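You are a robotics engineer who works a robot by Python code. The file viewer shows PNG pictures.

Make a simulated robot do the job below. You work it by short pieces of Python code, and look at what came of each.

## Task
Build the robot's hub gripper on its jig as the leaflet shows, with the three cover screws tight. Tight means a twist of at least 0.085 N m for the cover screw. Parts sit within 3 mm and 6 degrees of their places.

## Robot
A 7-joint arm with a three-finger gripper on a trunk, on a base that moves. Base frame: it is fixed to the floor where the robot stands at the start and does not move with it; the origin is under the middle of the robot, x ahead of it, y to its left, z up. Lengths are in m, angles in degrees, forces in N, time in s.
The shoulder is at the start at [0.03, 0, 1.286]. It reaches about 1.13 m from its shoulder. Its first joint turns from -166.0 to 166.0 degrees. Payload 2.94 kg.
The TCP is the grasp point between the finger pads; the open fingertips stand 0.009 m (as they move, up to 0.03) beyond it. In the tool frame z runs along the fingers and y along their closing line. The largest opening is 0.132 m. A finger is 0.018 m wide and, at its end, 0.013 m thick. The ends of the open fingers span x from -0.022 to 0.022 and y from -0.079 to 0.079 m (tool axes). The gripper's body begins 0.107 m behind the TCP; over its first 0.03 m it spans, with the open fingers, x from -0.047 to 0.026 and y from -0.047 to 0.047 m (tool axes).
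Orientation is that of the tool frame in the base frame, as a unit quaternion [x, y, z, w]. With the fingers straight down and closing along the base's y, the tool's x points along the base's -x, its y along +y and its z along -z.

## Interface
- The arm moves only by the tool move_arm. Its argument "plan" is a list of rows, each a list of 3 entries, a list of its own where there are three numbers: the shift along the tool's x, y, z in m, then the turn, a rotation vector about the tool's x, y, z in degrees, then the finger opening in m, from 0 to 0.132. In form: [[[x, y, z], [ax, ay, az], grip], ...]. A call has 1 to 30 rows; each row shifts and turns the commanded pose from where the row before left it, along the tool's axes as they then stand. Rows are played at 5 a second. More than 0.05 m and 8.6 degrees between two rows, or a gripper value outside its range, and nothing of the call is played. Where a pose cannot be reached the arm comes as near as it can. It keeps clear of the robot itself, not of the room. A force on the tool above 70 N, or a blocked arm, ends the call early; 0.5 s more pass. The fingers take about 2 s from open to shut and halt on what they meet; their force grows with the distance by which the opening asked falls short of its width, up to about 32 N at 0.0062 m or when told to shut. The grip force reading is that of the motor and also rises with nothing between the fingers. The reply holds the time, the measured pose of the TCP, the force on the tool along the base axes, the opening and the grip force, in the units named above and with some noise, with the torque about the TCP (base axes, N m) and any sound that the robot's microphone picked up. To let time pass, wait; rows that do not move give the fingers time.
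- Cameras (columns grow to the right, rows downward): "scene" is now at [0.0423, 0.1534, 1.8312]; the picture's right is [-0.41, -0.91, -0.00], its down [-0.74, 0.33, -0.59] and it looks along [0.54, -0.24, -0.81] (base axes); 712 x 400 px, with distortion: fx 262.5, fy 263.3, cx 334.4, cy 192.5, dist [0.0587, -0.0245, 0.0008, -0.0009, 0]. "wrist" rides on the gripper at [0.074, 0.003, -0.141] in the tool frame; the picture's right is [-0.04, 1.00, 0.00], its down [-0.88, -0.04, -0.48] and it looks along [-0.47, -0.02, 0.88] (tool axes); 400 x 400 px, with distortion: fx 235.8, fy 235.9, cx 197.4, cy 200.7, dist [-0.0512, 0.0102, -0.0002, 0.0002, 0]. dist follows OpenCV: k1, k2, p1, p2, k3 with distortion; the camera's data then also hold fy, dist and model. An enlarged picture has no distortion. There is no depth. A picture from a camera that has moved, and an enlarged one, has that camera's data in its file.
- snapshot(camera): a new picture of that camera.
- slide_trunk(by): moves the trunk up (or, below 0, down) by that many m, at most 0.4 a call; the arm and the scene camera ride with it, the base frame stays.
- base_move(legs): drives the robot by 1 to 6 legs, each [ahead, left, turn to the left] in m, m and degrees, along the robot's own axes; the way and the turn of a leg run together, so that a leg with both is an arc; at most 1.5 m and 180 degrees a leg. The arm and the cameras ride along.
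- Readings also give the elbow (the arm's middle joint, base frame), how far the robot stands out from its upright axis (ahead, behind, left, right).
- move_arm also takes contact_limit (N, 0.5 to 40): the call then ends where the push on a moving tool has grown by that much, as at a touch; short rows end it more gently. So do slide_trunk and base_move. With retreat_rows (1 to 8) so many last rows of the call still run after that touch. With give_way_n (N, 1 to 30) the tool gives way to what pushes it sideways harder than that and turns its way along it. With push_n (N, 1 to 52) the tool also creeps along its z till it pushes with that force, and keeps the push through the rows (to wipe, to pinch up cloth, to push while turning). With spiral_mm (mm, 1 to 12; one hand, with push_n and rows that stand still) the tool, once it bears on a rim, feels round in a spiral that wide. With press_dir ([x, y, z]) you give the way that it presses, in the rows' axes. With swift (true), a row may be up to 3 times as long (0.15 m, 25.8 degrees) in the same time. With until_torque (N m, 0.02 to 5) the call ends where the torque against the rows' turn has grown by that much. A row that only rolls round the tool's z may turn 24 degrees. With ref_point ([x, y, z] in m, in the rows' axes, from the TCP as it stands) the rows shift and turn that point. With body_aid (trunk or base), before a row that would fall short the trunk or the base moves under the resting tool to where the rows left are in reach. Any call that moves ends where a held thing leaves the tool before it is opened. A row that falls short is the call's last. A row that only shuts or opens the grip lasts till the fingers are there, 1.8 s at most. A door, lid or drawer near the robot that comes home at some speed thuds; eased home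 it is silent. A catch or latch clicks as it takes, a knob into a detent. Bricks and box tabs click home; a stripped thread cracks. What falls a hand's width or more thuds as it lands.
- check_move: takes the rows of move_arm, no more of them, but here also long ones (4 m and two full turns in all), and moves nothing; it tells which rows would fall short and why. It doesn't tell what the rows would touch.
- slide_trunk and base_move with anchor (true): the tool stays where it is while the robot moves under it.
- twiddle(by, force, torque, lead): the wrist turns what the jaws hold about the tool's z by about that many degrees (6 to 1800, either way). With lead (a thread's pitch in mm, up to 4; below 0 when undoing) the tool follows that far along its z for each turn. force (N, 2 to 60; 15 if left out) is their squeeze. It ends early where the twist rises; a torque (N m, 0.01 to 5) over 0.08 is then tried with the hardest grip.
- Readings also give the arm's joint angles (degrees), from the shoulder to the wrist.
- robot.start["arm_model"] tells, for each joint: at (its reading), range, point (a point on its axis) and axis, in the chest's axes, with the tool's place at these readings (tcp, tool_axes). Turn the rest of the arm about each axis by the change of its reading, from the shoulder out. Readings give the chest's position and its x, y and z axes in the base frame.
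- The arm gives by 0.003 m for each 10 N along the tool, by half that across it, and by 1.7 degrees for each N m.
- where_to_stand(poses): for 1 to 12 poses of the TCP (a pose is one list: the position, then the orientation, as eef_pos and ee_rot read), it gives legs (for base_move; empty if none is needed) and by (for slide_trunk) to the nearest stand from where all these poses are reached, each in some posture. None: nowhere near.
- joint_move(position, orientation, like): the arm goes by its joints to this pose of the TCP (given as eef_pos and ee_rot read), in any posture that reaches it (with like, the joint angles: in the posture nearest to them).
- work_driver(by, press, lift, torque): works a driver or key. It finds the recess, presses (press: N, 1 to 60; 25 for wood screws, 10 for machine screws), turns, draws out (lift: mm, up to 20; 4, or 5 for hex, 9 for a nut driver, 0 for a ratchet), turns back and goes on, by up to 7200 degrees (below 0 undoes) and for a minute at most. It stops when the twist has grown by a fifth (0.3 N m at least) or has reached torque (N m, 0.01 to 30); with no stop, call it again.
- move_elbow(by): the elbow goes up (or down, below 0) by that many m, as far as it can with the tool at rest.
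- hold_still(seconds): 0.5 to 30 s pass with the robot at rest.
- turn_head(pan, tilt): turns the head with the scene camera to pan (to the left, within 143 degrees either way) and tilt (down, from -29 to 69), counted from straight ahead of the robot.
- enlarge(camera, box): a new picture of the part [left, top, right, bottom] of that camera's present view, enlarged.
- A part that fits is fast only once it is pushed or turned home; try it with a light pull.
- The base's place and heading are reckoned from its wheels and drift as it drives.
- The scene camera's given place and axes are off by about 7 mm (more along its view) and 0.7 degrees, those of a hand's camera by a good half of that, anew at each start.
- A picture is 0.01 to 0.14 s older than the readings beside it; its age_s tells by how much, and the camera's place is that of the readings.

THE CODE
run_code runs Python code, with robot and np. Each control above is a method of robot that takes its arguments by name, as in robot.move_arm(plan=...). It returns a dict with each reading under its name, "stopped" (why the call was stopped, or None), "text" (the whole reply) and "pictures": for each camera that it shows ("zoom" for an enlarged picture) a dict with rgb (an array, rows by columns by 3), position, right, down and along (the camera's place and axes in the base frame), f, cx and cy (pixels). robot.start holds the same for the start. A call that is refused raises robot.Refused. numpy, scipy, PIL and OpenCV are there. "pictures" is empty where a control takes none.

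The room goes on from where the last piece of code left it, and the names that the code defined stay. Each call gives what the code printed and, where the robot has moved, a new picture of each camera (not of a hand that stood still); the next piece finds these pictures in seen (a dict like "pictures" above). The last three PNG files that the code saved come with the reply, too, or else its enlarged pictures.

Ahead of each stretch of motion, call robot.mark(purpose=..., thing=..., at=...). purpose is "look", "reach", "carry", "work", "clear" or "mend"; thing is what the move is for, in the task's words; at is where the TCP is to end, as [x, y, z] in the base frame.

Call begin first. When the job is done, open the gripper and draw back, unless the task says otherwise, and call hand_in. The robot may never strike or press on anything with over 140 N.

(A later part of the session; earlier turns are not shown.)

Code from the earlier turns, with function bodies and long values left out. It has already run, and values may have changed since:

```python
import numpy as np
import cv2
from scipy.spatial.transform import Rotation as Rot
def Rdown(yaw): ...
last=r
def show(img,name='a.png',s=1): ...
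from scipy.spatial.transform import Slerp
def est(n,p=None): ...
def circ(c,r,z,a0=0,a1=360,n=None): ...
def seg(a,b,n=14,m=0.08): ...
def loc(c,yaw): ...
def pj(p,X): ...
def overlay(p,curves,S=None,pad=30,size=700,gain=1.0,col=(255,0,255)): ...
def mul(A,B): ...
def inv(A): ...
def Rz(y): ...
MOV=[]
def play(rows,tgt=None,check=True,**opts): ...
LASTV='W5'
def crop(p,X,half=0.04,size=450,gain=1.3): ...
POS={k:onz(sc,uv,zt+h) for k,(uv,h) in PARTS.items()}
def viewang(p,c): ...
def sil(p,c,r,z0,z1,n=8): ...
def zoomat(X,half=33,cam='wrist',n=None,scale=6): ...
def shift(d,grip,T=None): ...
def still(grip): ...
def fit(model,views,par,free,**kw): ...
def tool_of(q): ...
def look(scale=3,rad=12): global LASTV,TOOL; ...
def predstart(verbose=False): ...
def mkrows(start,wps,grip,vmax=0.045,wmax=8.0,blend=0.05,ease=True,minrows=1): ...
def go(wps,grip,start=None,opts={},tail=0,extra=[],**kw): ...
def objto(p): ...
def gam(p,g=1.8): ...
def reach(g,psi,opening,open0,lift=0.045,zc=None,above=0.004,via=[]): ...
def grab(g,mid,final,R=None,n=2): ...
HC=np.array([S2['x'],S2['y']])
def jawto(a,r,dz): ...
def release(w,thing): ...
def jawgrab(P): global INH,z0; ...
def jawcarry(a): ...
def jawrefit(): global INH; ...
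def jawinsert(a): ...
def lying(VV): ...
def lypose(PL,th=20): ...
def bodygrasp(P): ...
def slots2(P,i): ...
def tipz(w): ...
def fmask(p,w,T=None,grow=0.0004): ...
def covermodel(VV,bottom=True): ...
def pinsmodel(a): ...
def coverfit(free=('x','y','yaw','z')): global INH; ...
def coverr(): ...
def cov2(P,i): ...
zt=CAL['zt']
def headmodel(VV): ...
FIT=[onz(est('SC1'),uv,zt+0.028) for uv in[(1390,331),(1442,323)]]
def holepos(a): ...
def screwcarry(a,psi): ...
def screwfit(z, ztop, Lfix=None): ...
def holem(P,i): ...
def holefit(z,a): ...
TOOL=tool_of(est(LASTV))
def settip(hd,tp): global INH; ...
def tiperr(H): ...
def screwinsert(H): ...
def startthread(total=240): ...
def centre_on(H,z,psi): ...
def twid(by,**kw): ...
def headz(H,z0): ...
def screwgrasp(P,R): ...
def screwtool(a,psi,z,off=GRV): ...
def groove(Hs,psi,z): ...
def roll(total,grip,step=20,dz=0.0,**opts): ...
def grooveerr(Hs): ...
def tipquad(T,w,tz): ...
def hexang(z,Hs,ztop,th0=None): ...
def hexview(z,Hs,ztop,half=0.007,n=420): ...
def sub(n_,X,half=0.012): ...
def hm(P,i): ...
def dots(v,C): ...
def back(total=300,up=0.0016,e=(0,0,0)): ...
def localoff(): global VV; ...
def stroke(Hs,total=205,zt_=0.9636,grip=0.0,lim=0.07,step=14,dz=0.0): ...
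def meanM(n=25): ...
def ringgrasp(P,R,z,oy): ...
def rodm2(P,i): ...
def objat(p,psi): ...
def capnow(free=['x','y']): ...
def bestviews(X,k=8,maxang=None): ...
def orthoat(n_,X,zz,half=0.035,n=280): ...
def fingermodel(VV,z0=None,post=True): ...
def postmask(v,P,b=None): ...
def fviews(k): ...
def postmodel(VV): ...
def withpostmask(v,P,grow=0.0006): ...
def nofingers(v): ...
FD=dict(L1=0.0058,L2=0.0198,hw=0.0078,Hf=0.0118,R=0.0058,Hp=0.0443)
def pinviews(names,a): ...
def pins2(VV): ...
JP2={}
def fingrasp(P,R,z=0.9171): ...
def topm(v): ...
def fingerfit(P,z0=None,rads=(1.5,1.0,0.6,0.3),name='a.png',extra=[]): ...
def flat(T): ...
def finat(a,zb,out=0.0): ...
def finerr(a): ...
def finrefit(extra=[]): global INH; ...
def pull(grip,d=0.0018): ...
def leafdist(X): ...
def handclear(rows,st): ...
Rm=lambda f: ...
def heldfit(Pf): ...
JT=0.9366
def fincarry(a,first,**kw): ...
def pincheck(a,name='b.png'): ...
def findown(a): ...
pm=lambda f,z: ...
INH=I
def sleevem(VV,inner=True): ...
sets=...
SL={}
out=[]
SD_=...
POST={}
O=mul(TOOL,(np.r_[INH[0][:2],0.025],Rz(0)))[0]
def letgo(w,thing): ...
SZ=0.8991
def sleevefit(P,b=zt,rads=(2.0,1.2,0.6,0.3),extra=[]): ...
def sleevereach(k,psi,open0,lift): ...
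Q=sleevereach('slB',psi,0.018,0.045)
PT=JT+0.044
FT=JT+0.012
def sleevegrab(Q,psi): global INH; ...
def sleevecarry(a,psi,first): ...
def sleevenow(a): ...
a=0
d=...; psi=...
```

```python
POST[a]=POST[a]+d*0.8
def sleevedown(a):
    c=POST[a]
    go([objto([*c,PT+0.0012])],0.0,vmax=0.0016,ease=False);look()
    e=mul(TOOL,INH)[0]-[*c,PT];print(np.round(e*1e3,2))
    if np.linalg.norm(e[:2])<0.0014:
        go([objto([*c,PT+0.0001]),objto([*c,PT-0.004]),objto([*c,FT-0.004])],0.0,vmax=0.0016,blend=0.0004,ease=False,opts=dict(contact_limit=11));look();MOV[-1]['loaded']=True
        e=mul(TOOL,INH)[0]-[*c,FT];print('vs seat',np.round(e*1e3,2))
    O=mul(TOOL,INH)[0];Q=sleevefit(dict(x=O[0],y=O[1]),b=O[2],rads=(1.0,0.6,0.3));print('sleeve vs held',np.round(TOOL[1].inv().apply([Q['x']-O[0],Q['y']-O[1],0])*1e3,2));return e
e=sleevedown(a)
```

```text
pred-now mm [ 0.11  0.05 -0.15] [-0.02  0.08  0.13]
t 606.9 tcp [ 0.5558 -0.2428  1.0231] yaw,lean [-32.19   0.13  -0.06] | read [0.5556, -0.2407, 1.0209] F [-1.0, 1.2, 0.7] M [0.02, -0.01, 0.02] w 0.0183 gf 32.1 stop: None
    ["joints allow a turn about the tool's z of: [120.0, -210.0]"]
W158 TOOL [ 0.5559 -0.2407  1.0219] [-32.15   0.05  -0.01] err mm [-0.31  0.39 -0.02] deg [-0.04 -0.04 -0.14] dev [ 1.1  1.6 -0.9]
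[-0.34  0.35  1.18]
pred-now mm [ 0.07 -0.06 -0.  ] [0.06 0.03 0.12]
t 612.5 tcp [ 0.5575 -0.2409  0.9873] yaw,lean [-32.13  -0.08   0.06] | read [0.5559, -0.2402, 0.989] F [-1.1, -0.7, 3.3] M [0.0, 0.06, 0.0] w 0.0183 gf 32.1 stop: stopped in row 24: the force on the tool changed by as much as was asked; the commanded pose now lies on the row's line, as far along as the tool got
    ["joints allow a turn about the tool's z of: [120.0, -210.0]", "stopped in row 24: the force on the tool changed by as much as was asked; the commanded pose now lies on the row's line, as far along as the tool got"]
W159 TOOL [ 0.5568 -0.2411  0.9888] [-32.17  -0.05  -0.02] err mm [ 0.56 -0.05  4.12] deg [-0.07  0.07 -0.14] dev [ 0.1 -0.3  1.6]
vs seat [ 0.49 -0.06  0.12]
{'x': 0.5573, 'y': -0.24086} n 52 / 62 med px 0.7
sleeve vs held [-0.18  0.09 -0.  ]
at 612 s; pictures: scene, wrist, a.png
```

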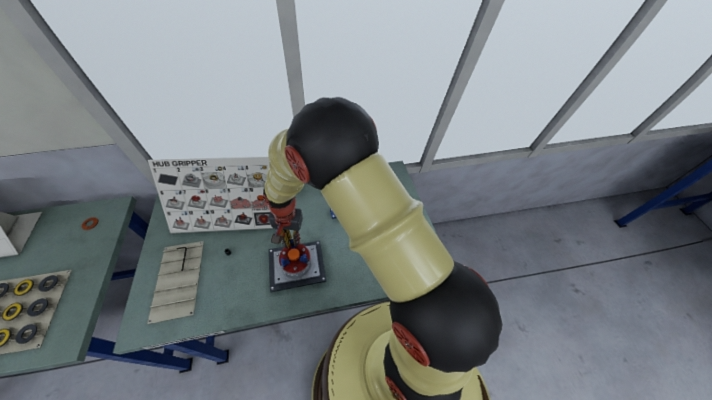

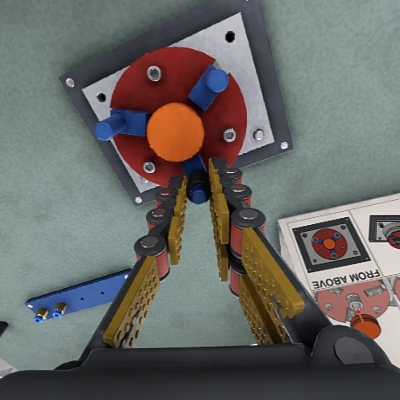

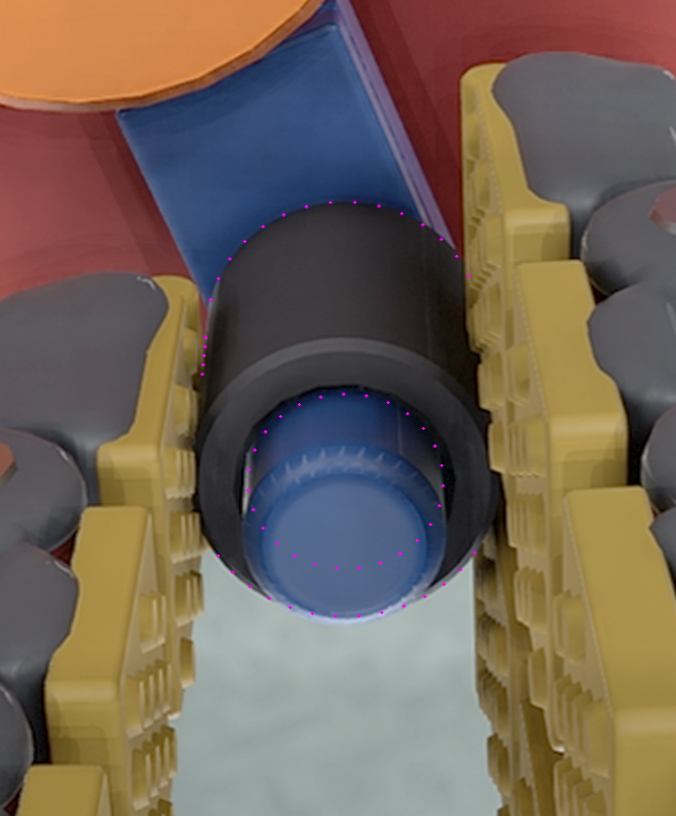

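```python
robot.mark(purpose='work',thing='black sleeve',at=TOOL[0].tolist())
r=pull(0.0,0.0028)
print('vs seat',np.round((mul(TOOL,INH)[0]-[*POST[a],FT])*1e3,2))
```

```text
t 613.5 tcp [ 0.5578 -0.2412  0.9916] yaw,lean [-32.12   0.     0.05] | read [0.5569, -0.242, 0.9929] F [-0.1, 0.9, -0.3] M [0.01, 0.05, -0.01] w 0.0183 gf 32.1 stop: None
    ['mean force: [0.01, -0.09, -0.04]', "joints allow a turn about the tool's z of: [120.0, -210.0]"]
W160 TOOL [ 0.5568 -0.2416  0.9917] [-32.15   0.06   0.02]  dev [-0.2 -0.6  0.2]
pull: rose mm 2.85 force [0.01, -0.09, -0.04]
vs seat [ 0.6  -0.45  2.97]
at 614 s; pictures: scene, wrist, 3128_zoom.png, 3129_zoom.png, 3130_zoom.png
```

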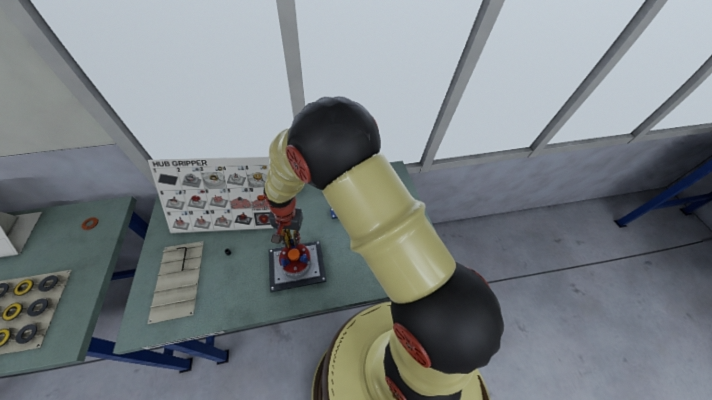

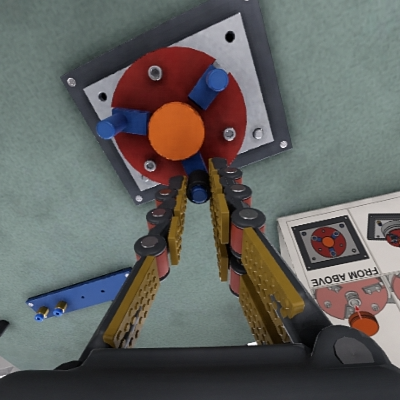

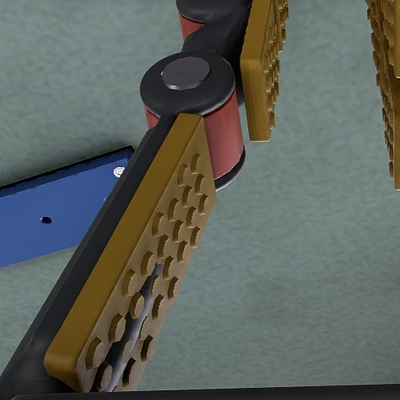

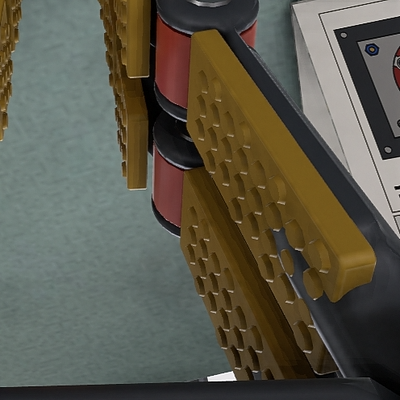

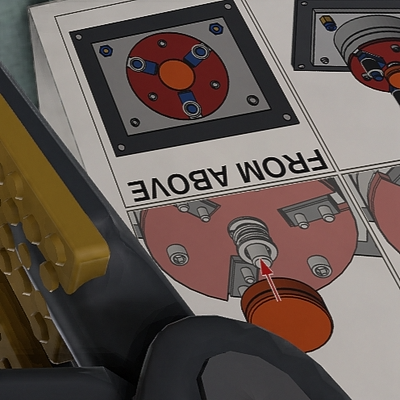

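```python
r=play([shift([-0.0003,0.0002,-0.001],0.0)]+[[[0,0,0.0012],[0,0,0],0.0]]*11,contact_limit=24);look();MOV[-1]['loaded']=True
O=mul(TOOL,INH)[0];print('vs seat',np.round((O-[*POST[a],FT])*1e3,2))
Q=sleevefit(dict(x=O[0],y=O[1]),b=O[2],rads=(1.0,0.6,0.3));print('sleeve vs held',np.round(TOOL[1].inv().apply([Q['x']-O[0],Q['y']-O[1],0])*1e3,2))
```

```text
t 616.4 tcp [ 0.5568 -0.242   0.9892] yaw,lean [-32.12   0.13   0.07] | read [0.5566, -0.2425, 0.988] F [-0.2, 0.5, 2.9] M [0.01, -0.02, 0.02] w 0.0183 gf 32.0 stop: stopped in row 12: the force on the tool changed by as much as was asked; the commanded pose now lies on the row's line, as far along as the tool got
    ["joints allow a turn about the tool's z of: [120.0, -210.0]", "stopped in row 12: the force on the tool changed by as much as was asked; the commanded pose now lies on the row's line, as far along as the tool got"]
W161 TOOL [ 0.557  -0.2411  0.9886] [-32.15   0.08   0.03]  dev [ 1.2  0.7 -0.4]
vs seat [ 0.79  0.04 -0.1 ]
{'x': 0.55749, 'y': -0.24089} n 55 / 62 med px 0.64
sleeve vs held [-0.15 -0.08  0.  ]
at 616 s; pictures: scene, wrist, a.png
```

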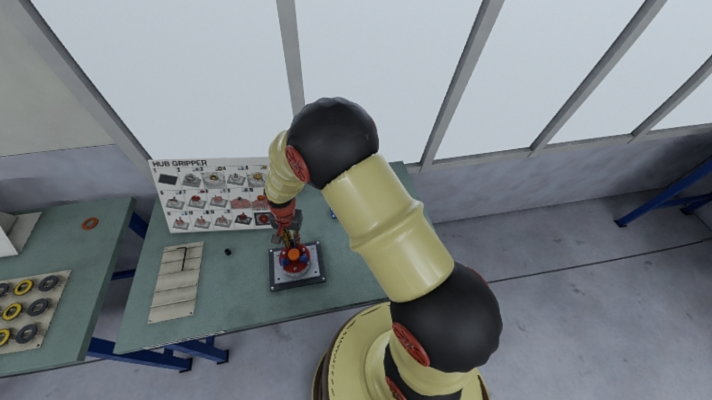

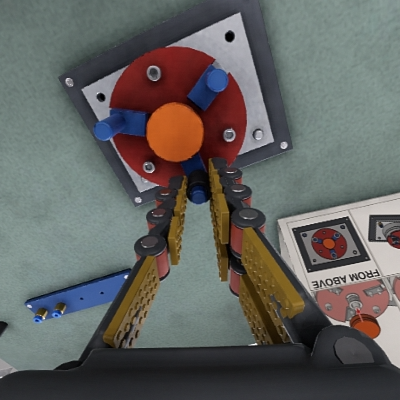

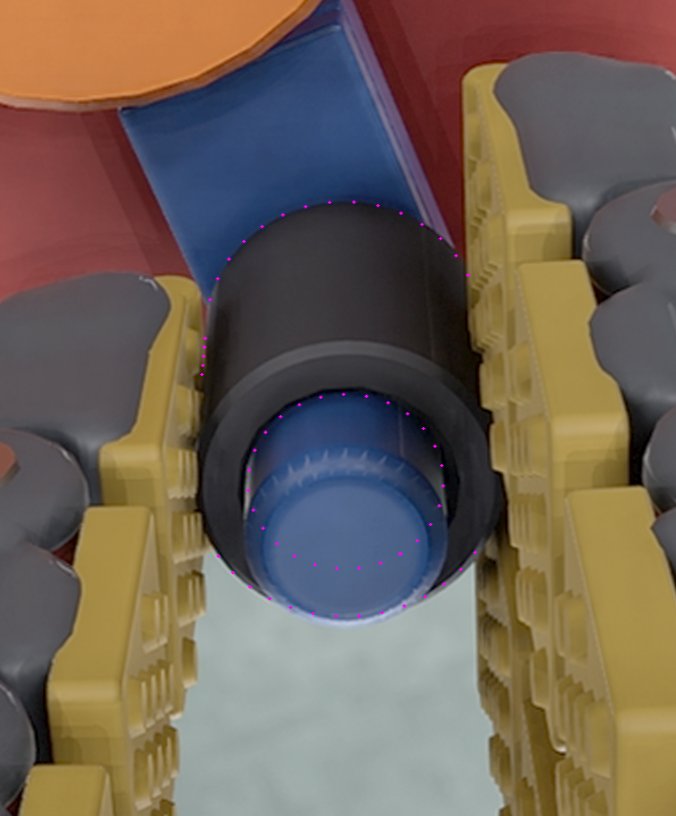

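```python
letgo(0.027,'black sleeve')
psi=-40;Q=sleevereach('slC',psi,0.027,0.055)
```

```text
t 617.3 tcp [ 0.5565 -0.2405  0.9884] yaw,lean [-32.09   0.1    0.06] | read [0.555, -0.2415, 0.9891] F [-0.1, -0.3, 0.3] M [0.04, 0.02, 0.0] w 0.0268 gf 0.0 stop: None
    ["joints allow a turn about the tool's z of: [120.0, -210.0]"]
pred-now mm [-0.34  0.01  0.7 ] [0.01 0.06 0.12]
t 620.3 tcp [ 0.6641 -0.0084  0.9039] yaw,lean [-39.66  -0.15  -0.2 ] | read [0.6632, -0.0099, 0.9039] F [0.4, -0.6, -0.2] M [0.0, 0.0, -0.03] w 0.0317 gf 0.0 stop: None
    ["joints allow a turn about the tool's z of: [100.0, -240.0]"]
W162 TOOL [ 0.6631 -0.0082  0.9037] [-39.65  -0.04  -0.1 ] err mm [-0.74 -0.68 -0.38] deg [-0.1   0.04  0.35] dev [-0.3 -0.4 -0.1]
{'x': 0.66446, 'y': -0.00737} n 88 / 88 med px 0.48
[ 0.8059  0.5153 -4.6189]
at 620 s; pictures: scene, wrist, a.png
```

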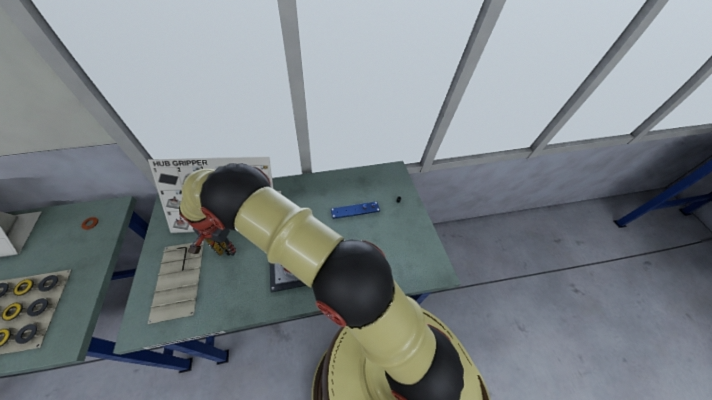

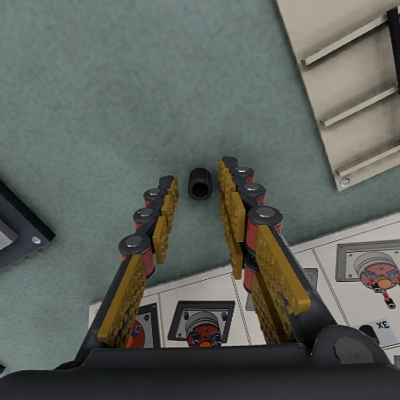

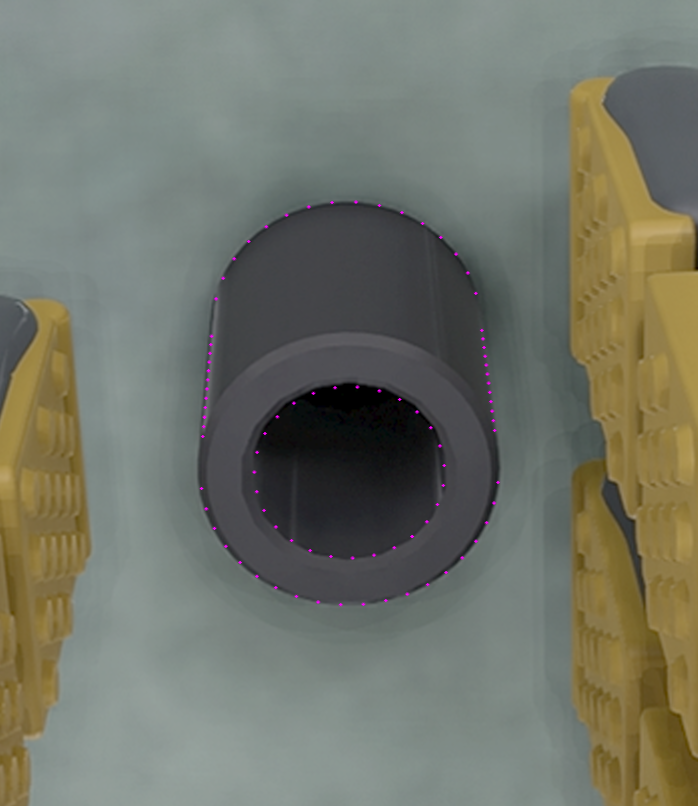

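```python
a=120
if sleevegrab(Q,psi): psi=-45;d=sleevecarry(a,psi,np.array([-0.006,-0.006,0.07]))
```

```text
pred-now mm [0.26 0.42 0.05] [ 0.11 -0.05 -0.32]
t 622.2 tcp [ 0.6644 -0.0076  0.8988] yaw,lean [-40.17  -0.14   0.11] | read [0.6644, -0.008, 0.8989] F [0.0, -0.5, -0.6] M [-0.02, 0.01, -0.01] w 0.0181 gf 31.9 stop: None
    ["joints allow a turn about the tool's z of: [100.0, -240.0]"]
W163 TOOL [ 0.6643 -0.0082  0.8987] [-40.17  -0.06   0.15] err mm [ 0.39 -0.54 -0.38] deg [ 0.15  0.06 -0.17] dev [ 0.6 -1.   0.1]
{'x': 0.66438, 'y': -0.00766} n 60 / 60 med px 0.75
in hand [ 0.1822  0.4346 40.1333]
pred-now mm [-0.04  0.12  0.03] [-0.15 -0.06  0.17]
leaflet room 74.0
t 626.1 tcp [ 0.5016 -0.1916  1.026 ] yaw,lean [-44.97  -0.12   0.11] | read [0.5001, -0.1901, 1.0267] F [-0.3, 0.2, -0.4] M [0.02, -0.03, -0.02] w 0.0181 gf 32.4 stop: None
    ["joints allow a turn about the tool's z of: [100.0, -240.0]"]
W164 TOOL [ 0.5008 -0.1898  1.0262] [-44.97  -0.08   0.07] err mm [-1.04  0.63  0.46] deg [0.07 0.08 0.03] dev [0.1 1.5 0.3]
{'x': 0.50219, 'y': -0.19015} n 30 / 31 med px 0.67
{'x': 0.50087, 'y': -0.18926} n 58 / 58 med px 0.64
post off [ 0.19 -0.18] sleeve vs held [-0.04  0.02] sleeve vs post [-1.1   0.69  5.46]
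at 626 s; pictures: scene, wrist, a.png
```

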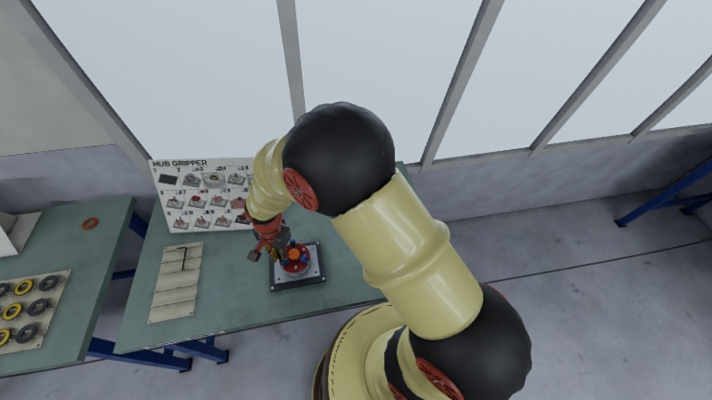

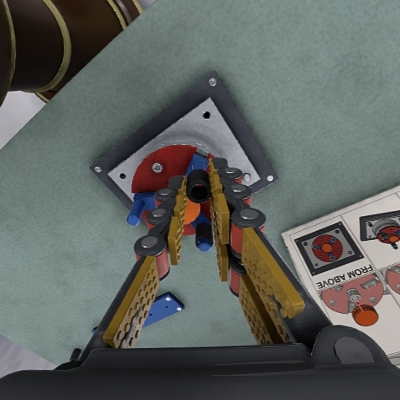

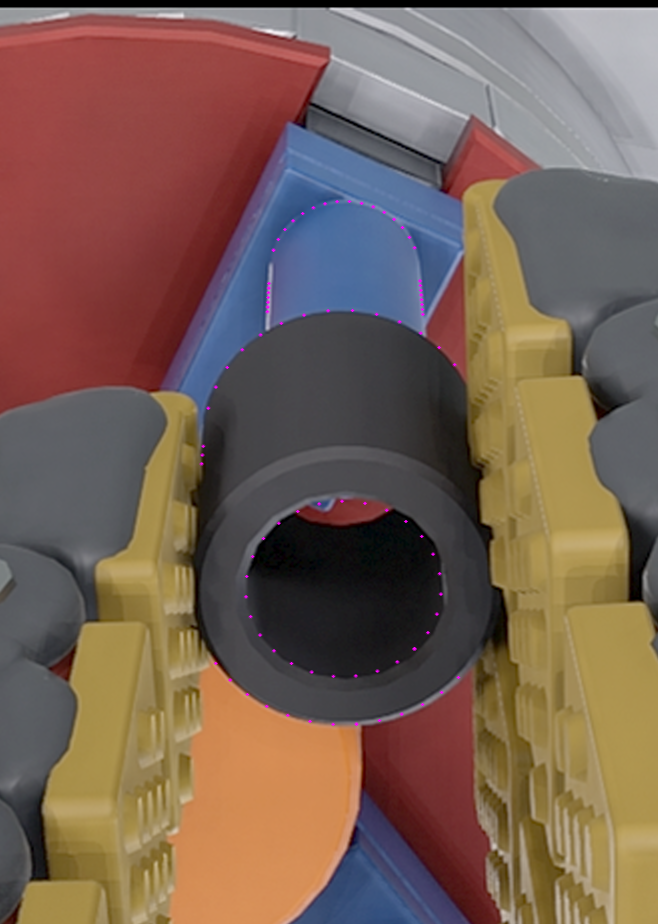

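```python
POST[a]=POST[a]+d*0.8
def sleevedown(a):
    c=POST[a]
    go([objto([*c,PT+0.0012])],0.0,vmax=0.0016,ease=False);look()
    e=mul(TOOL,INH)[0]-[*c,PT];print(np.round(e*1e3,2))
    if np.linalg.norm(e[:2])<0.0014:
        st=predstart(True);A=objto([*c,PT+0.0001])[0];B=objto([*c,PT-0.004])[0];C=objto([*c,FT+0.002])[0];D=objto([*c,FT-0.003])[0];R=st[1]
        rows=mkrows(st,[(A,R)],0.0,vmax=0.001,ease=False)+mkrows((A,R),[(B,R)],0.0,vmax=0.0014,ease=False)+mkrows((B,R),[(C,R)],0.0,vmax=0.0035,ease=False)+mkrows((C,R),[(D,R)],0.0,vmax=0.0013,ease=False)
        play(rows,(D,R),contact_limit=8);look();MOV[-1]['loaded']=True
        e=mul(TOOL,INH)[0]-[*c,FT];print('vs seat',np.round(e*1e3,2))
    O=mul(TOOL,INH)[0];Q=sleevefit(dict(x=O[0],y=O[1]),b=O[2],rads=(1.0,0.6,0.3));print('sleeve vs held',np.round(TOOL[1].inv().apply([Q['x']-O[0],Q['y']-O[1],0])*1e3,2));return e
e=sleevedown(a)
```

```text
pred-now mm [ 0.57 -0.28 -0.29] [-0.06 -0.09 -0.03]
t 627.0 tcp [ 0.5033 -0.191   1.0231] yaw,lean [-44.87  -0.16   0.05] | read [0.5019, -0.1909, 1.0233] F [0.3, -0.8, 0.4] M [0.01, 0.02, 0.04] w 0.0181 gf 31.8 stop: None
    ["joints allow a turn about the tool's z of: [100.0, -240.0]"]
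W165 TOOL [ 0.5022 -0.1904  1.0226] [-44.96  -0.12   0.06] err mm [0.17 0.17 0.68] deg [0.05 0.14 0.03] dev [-0.1  0.3 -0.4]
[0.14 0.16 1.88]
pred-now mm [ 0.01 -0.06 -0.16] [-0.04 -0.15 -0.04]
t 630.6 tcp [ 0.502  -0.1899  0.9888] yaw,lean [-44.93   0.03   0.27] | read [0.5012, -0.1902, 0.9893] F [0.4, 1.1, 3.5] M [0.07, -0.04, 0.01] w 0.0181 gf 31.9 stop: None
    ["joints allow a turn about the tool's z of: [100.0, -240.0]"]
W166 TOOL [ 0.5014 -0.1906  0.9888] [-45.    -0.01   0.18] err mm [-0.68 -0.03  3.09] deg [0.16 0.04 0.  ] dev [ 0.6 -0.8  0.2]
vs seat [-0.6   0.05  0.09]
{'x': 0.50159, 'y': -0.19008} n 49 / 59 med px 0.61
sleeve vs held [-0.04  0.01 -0.  ]
at 631 s; pictures: scene, wrist, a.png
```

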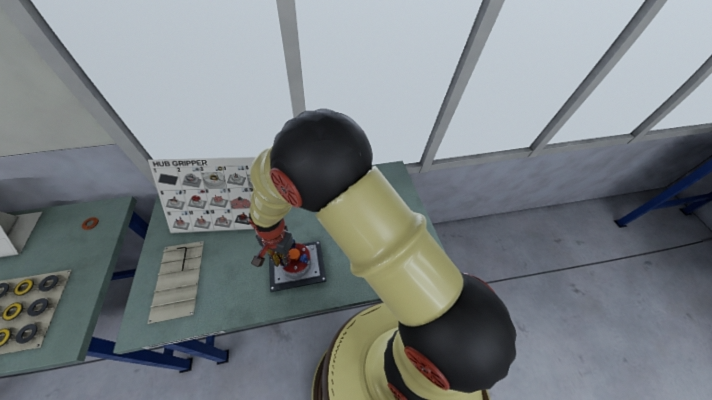

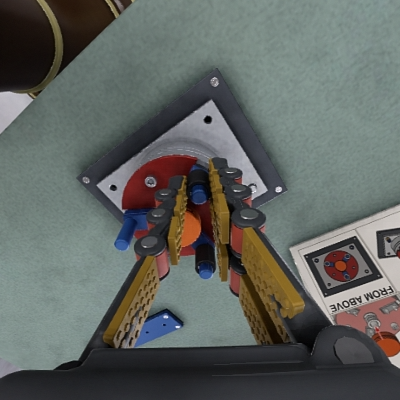

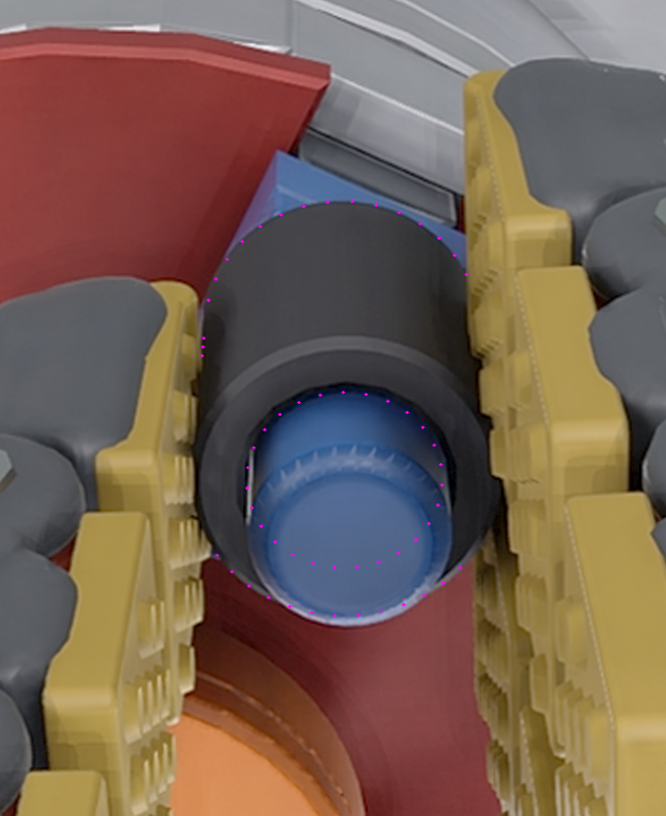

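```python
letgo(0.027,'black sleeve')
psi=20;Q=sleevereach('slA',psi,0.027,0.058)
```

```text
t 631.6 tcp [ 0.5014 -0.1899  0.9883] yaw,lean [-44.94  -0.06   0.14] | read [0.5001, -0.1917, 0.9873] F [-0.8, -0.2, -0.2] M [0.02, -0.01, -0.03] w 0.0269 gf 0.0 stop: None
    ["joints allow a turn about the tool's z of: [100.0, -240.0]"]
pred-now mm [ 0.4  -0.03 -1.22] [-0.16 -0.04 -0.  ]
t 636.6 tcp [ 0.6232 -0.7397  0.9033] yaw,lean [19.85  0.01  0.08] | read [0.6217, -0.7395, 0.9043] F [-0.7, -0.4, 0.6] M [0.0, 0.0, -0.03] w 0.0321 gf 0.1 stop: None
    ["joints allow a turn about the tool's z of: [220.0, -110.0]"]
W167 TOOL [ 0.6218 -0.7394  0.9037] [19.91 -0.    0.1 ] err mm [ 0.35 -0.74 -0.45] deg [ 0.1   0.   -0.09] dev [-1.3 -0.6  0.5]
{'x': 0.62119, 'y': -0.73763} n 88 / 88 med px 0.72
[-0.6497  1.1314 -4.5506]
at 637 s; pictures: scene, wrist, a.png
```

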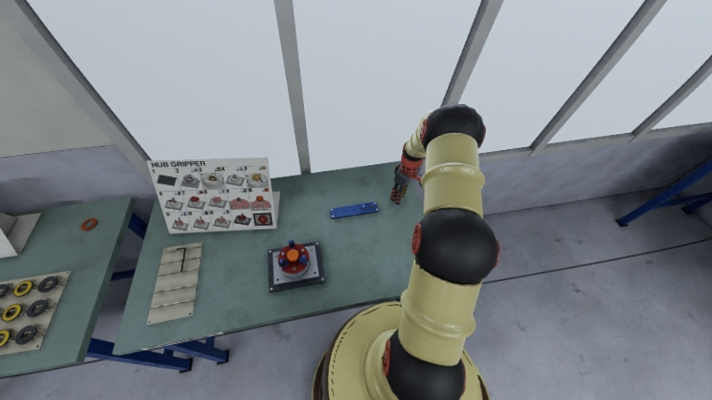

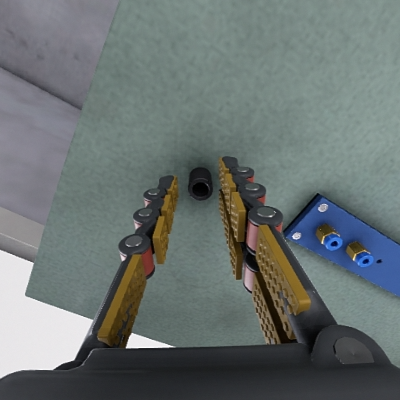

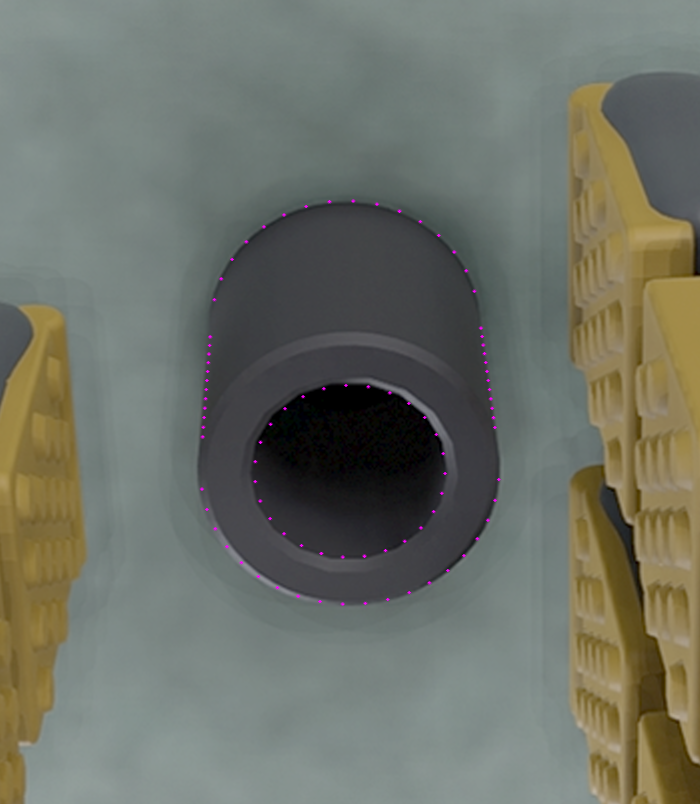

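```python
a=240
if sleevegrab(Q,psi): psi=68;d=sleevecarry(a,psi,np.array([-0.003,0.008,0.06]))
```

```text
pred-now mm [-0.22  0.35 -0.31] [-0.09  0.02  0.06]
t 637.9 tcp [ 0.6229 -0.7396  0.9005] yaw,lean [19.91  0.3  -0.06] | read [0.6226, -0.7387, 0.9] F [-0.7, 0.3, -0.3] M [-0.01, -0.05, -0.01] w 0.018 gf 31.7 stop: None
    ["joints allow a turn about the tool's z of: [220.0, -110.0]"]
W168 TOOL [ 0.622  -0.7387  0.8998] [19.91  0.26  0.07] err mm [ 0.83 -0.39  0.68] deg [ 0.07 -0.26 -0.09] dev [-0.8 -0.2 -0.6]
{'x': 0.62242, 'y': -0.73797} n 61 / 61 med px 0.99
in hand [-0.4505  0.535  41.1928]
pred-now mm [-0.15  0.07 -0.11] [-0.07  0.25  0.06]
leaflet room 230.0
t 643.9 tcp [ 0.4849 -0.2648  1.0276] yaw,lean [68.15  0.01  0.26] | read [0.4829, -0.265, 1.0271] F [0.3, -0.4, -1.0] M [-0.02, -0.02, 0.03] w 0.018 gf 32.2 stop: None
    ["joints allow a turn about the tool's z of: [220.0, -110.0]"]
W169 TOOL [ 0.4844 -0.2647  1.0268] [68.12 -0.08  0.25] err mm [-1.16 -0.72 -0.03] deg [0.25 0.08 0.12] dev [-0.5 -1.4 -0.6]
{'x': 0.48513, 'y': -0.26298} n 33 / 33 med px 0.16
{'x': 0.48415, 'y': -0.2637} n 60 / 60 med px 0.63
post off [-0.13  0.41] sleeve vs held [0.11 0.23] sleeve vs post [-1.22 -0.54  4.98]
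at 644 s; pictures: scene, wrist, a.png
```

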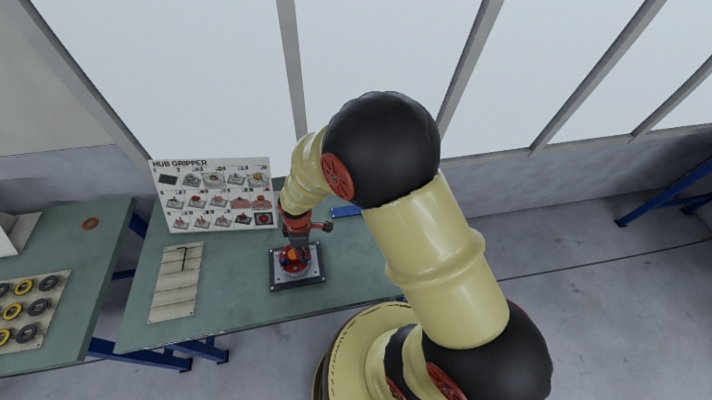

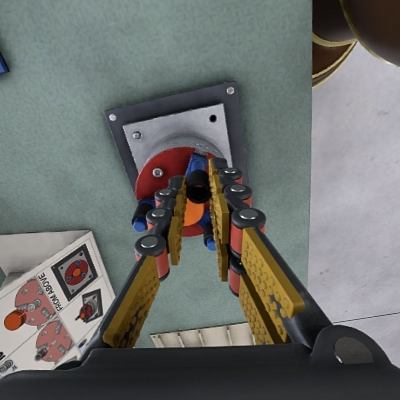

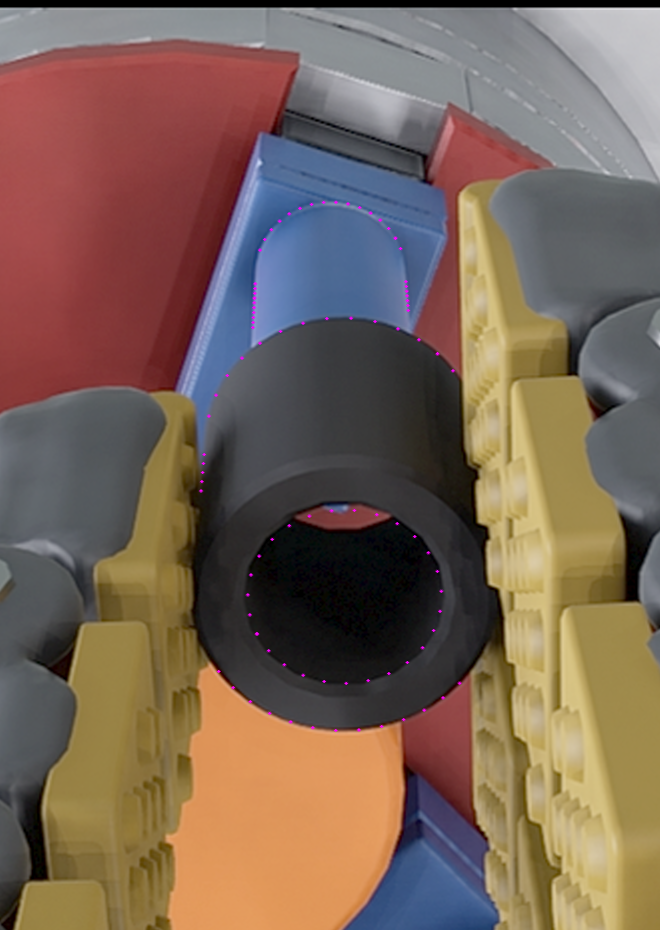

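```python
POST[a]=POST[a]+d*0.6
e=sleevedown(a)
print(FIT)
rows_=[]
for F in ([0.6431,-0.5792],[0.6345,-0.6181]):
    rows_.append(np.hstack([crop(est(n_),np.array([*F,0.878]),0.02,280,1.5)['rgb'] for n_ in ['W95','W74','W167','W115','W120']]))
show(np.vstack(rows_),'b.png',1)
```

```text
pred-now mm [ 0.48  0.4  -0.01] [-0.24 -0.06 -0.11]
t 645.0 tcp [ 0.4847 -0.264   1.0235] yaw,lean [68.14 -0.03  0.06] | read [0.4848, -0.2631, 1.0243] F [-0.6, -0.9, -0.4] M [0.03, -0.02, 0.02] w 0.018 gf 31.9 stop: None
    ["joints allow a turn about the tool's z of: [220.0, -110.0]"]
W170 TOOL [ 0.4847 -0.2636  1.0236] [68.1  -0.07  0.2 ] err mm [-0.91  0.39  0.57] deg [0.19 0.06 0.1 ] dev [-0.2 -1.4  0.1]
[-0.9   0.35  1.77]
pred-now mm [ 0.15 -0.04 -0.07] [-0.17 -0.05 -0.08]
t 646.9 tcp [ 0.4869 -0.2639  1.0188] yaw,lean [68.12  0.02  0.13] | read [0.4863, -0.2632, 1.0196] F [0.1, -1.2, 0.1] M [0.0, -0.03, 0.01] w 0.018 gf 31.8 stop: stopped in row 7: the force on the tool changed by as much as was asked; the commanded pose now lies on the row's line, as far along as the tool got
    ["joints allow a turn about the tool's z of: [220.0, -110.0]", "stopped in row 7: the force on the tool changed by as much as was asked; the commanded pose now lies on the row's line, as far along as the tool got"]
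W171 TOOL [ 0.4865 -0.2639  1.019 ] [68.12 -0.08  0.2 ] err mm [ 0.91  0.01 32.2 ] deg [0.16 0.06 0.1 ] dev [-0.5 -1.8  0.3]
vs seat [ 0.91  0.   29.2 ]
{'x': 0.4862, 'y': -0.2629} n 60 / 60 med px 0.75
sleeve vs held [-0.27 -0.01  0.  ]
[array([ 0.6431, -0.5792,  0.8866]), array([ 0.6345, -0.6181,  0.8866])]
at 647 s; pictures: scene, wrist, a.png, b.png
```

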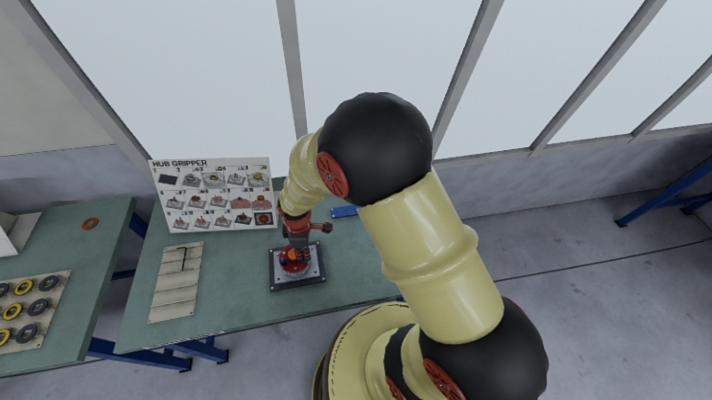

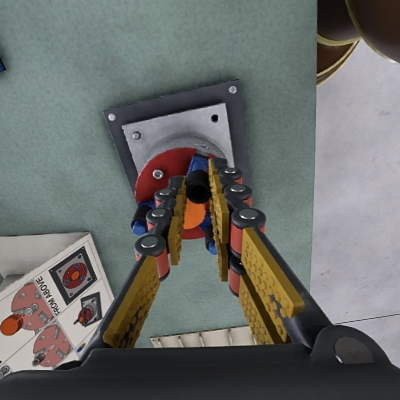

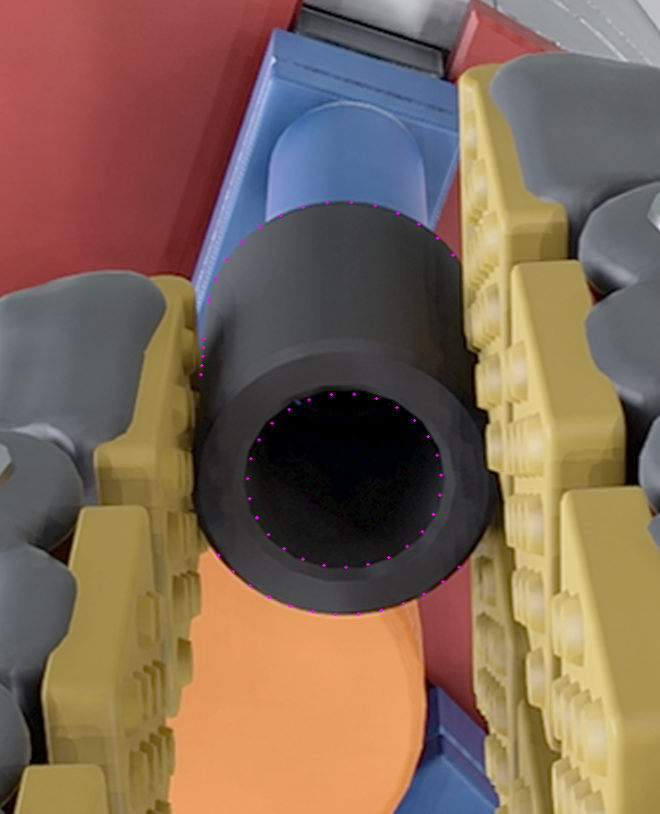

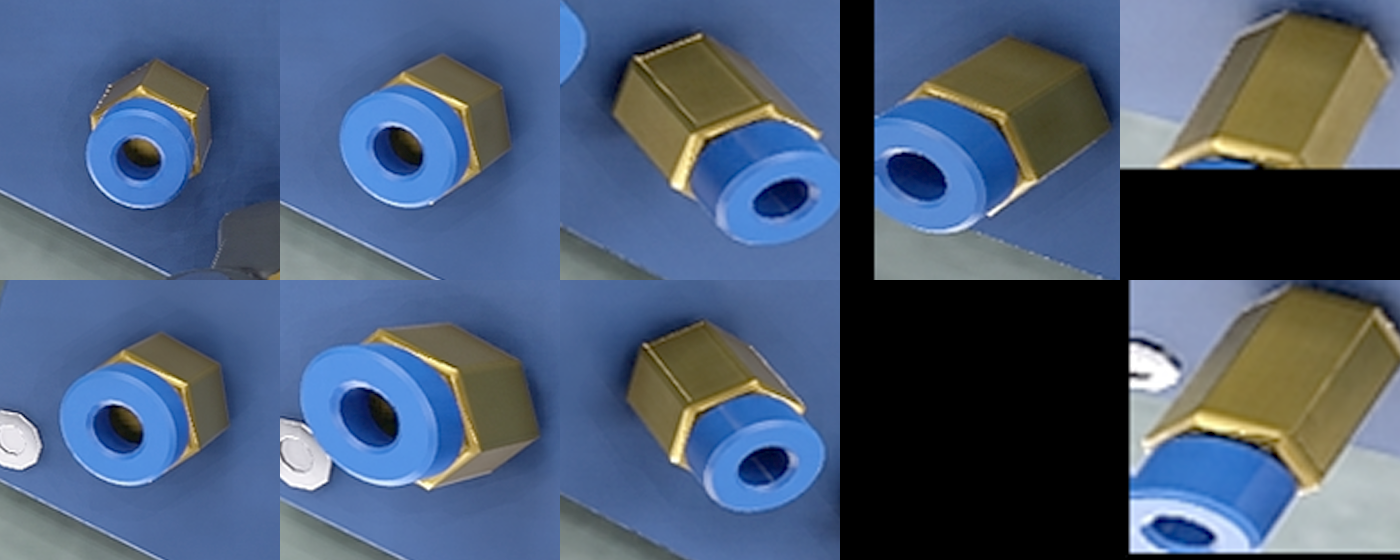

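```python
d=sleevenow(a)
O=mul(TOOL,INH)[0];e=(POST[a]+d*0.7)-(O[:2]+TOOL[1].apply([-0.00025,0,0])[:2]);print('shift',e*1e3)
rows=[shift([e[0]*0.8,e[1]*0.8,-0.0003],0.0)]+[[[0,0,0.0014],[0,0,0],0.0]]*3+[[[0,0,0.0033],[0,0,0],0.0]]*7+[[[0,0,0.0013],[0,0,0],0.0]]*4
play(rows,contact_limit=9);look();MOV[-1]['loaded']=True
O=mul(TOOL,INH)[0];print('vs seat',np.round((O-[*POST[a],FT])*1e3,2))
Q=sleevefit(dict(x=O[0],y=O[1]),b=O[2],rads=(1.0,0.6,0.3));print('sleeve vs held',np.round(TOOL[1].inv().apply([Q['x']-O[0],Q['y']-O[1],0])*1e3,2))
```

```text
{'x': 0.48549, 'y': -0.26301} n 25 / 25 med px 0.14
{'x': 0.4862, 'y': -0.2629} n 60 / 60 med px 0.71
post off [0.31 0.13] sleeve vs held [0.11 0.24] sleeve vs post [ 0.91  0.   -2.8 ]
shift [-0.7828 -0.1403]
t 650.5 tcp [ 0.4854 -0.2652  0.9882] yaw,lean [68.18  0.01 -0.17] | read [0.4859, -0.2636, 0.9886] F [-0.8, -2.3, 7.7] M [-0.11, 0.04, 0.03] w 0.018 gf 31.8 stop: None
    ["joints allow a turn about the tool's z of: [220.0, -110.0]"]
W172 TOOL [ 0.4855 -0.264   0.9881] [68.11 -0.03 -0.05]  dev [-0.1 -0.7 -0.1]
vs seat [ 0.   -0.3  -1.73]
{'x': 0.48552, 'y': -0.26259} n 50 / 60 med px 1.26
sleeve vs held [-0.91  0.01 -0.  ]
at 650 s; pictures: scene, wrist, a.png
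```

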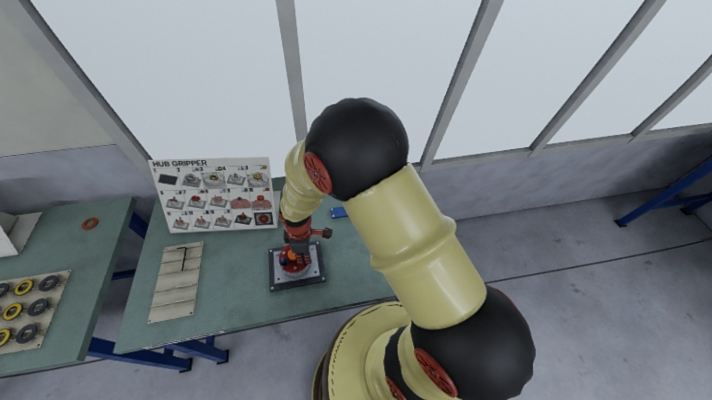

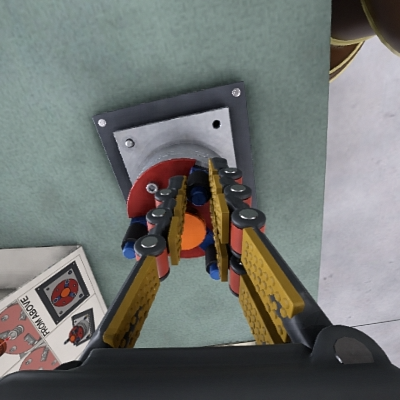

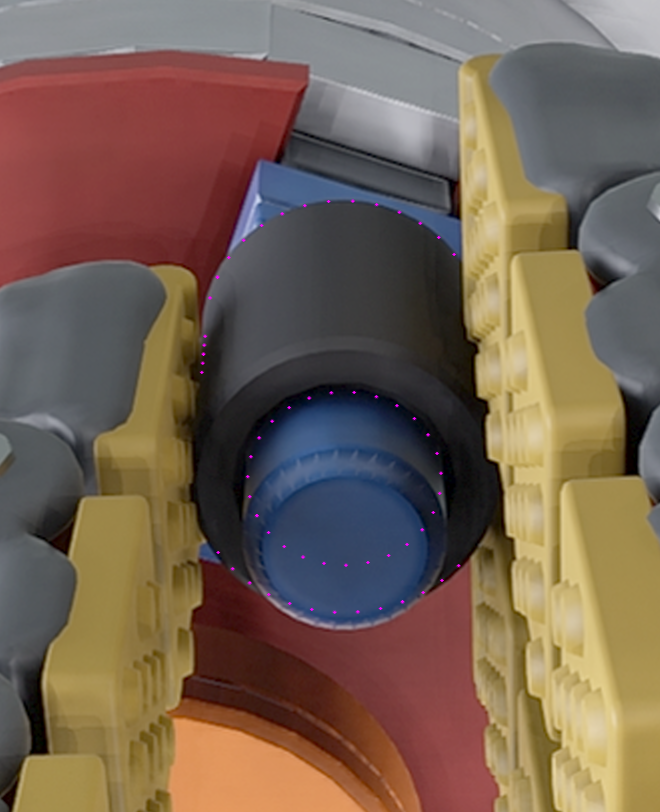

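```python
RT=0.8685
def hexpts(c,af,yaw,z): a=np.radians(yaw+30+60*np.arange(7));return np.c_[c[0]+af/2/np.cos(np.pi/6)*np.cos(a),c[1]+af/2/np.cos(np.pi/6)*np.sin(a),np.full(7,z)]
def fittingm(VV,collar=True):
    def m(P,i):
        v=VV[i];c=(P['x'],P['y']);b=P.get('z0',RT);a=viewang(v,c);C=[]
        lo=hexpts(c,P['af'],P['yaw'],b+0.0003);hi=hexpts(c,P['af'],P['yaw'],b+P['hh']-0.0003)
        a0=viewang(v,(P.get('x0',c[0]),P.get('y0',c[1])));y0=P.get('yaw0',P['yaw'])
        vis=[np.cos(np.radians(y0+60*(k+1)-a0))>0.12 for k in range(6)]
        for k in range(6):
            if vis[k]: C.append(seg(lo[k],lo[k+1],8,0.15))
            if vis[k]!=vis[k-1]: C.append(seg(lo[k],hi[k],8,0.15))
        if collar: C+=[circ(c,P['R'],b+P['h']-0.0005,a+100,a+260,20),circ(c,P['r'],b+P['h'])]
        return C
    return m
FT0=dict(af=0.014,hh=0.014,h=0.020,R=0.0063,r=0.003)
names=['W95','W96','W74','W75','W167','W168','W63','W36'];FI=[];out=[]
for F in FIT:
    VV=[crop(est(n_),np.array([*F[:2],0.879]),0.02,300,1.0) for n_ in names]
    for v_ in VV: v_['mask']=(v_['rgb'].max(-1)==0).astype(np.uint8)
    P=fit(lambda P,i:[circ((P['x'],P['y']),P['R'],RT+P['h']-0.0005,viewang(VV[i],F)+100,viewang(VV[i],F)+260,20),circ((P['x'],P['y']),P['r'],RT+P['h'])],VV,dict(FT0,x=F[0],y=F[1]),['x','y','h'],rads=(2.5,1.5,1.0,0.5),blur=1.3)
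    best=[]
    for y0 in (0,15,30,45):
        Q=fit(fittingm(VV,False),VV,dict(P,yaw=y0,yaw0=y0),['yaw'],rads=(1.5,1.0),blur=1.3,verbose=False);best.append(Q['yaw']%60)
    print(np.round(best,1));y0=float(np.median(best))
    P=fit(fittingm(VV),VV,dict(P,yaw=y0,yaw0=y0),['x','y','yaw','af','h','R','r'],rads=(0.8,0.5,0.3),blur=1.3);FI.append(P)
    out.append(np.hstack([dots(VV[i],fit.curves(i)) for i in (0,2,4,7)]))
show(np.vstack(out),'b.png',1)
q=est(LASTV);T=tool_of(q)
xs=0.0105;Y,Z_=np.meshgrid(np.linspace(-0.06,0.0,600),np.linspace(0.035,-0.085,1200))
u=pj(q,T[0]+T[1].apply(np.c_[np.full(Y.size,xs),Y.ravel(),Z_.ravel()])).astype(np.float32)
im=cv2.remap(gam(q,1.4)['rgb'],u[:,0].reshape(Y.shape),u[:,1].reshape(Y.shape),cv2.INTER_LINEAR)
im[::100,::5]=255;im[::5,::100]=255;show(im,'a.png',0.8)
```

```text
{'x': 0.64136, 'y': -0.57793, 'h': 0.02058} n 329 / 384 med px 0.92
[48.2 23.6 45.3 47.1]
{'x': 0.64136, 'y': -0.5779, 'yaw': 48.49, 'af': 0.0135, 'h': 0.02053, 'R': 0.00703, 'r': 0.00292} n 652 / 682 med px 0.71
{'x': 0.63237, 'y': -0.61707, 'h': 0.02162} n 292 / 336 med px 1.53
[ 5.7  2.5 43.  43.1]
{'x': 0.63253, 'y': -0.61691, 'yaw': 30.82, 'af': 0.0135, 'h': 0.02051, 'R': 0.00706, 'r': 0.00293} n 511 / 592 med px 0.8
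at 650 s; pictures: b.png, a.png
```

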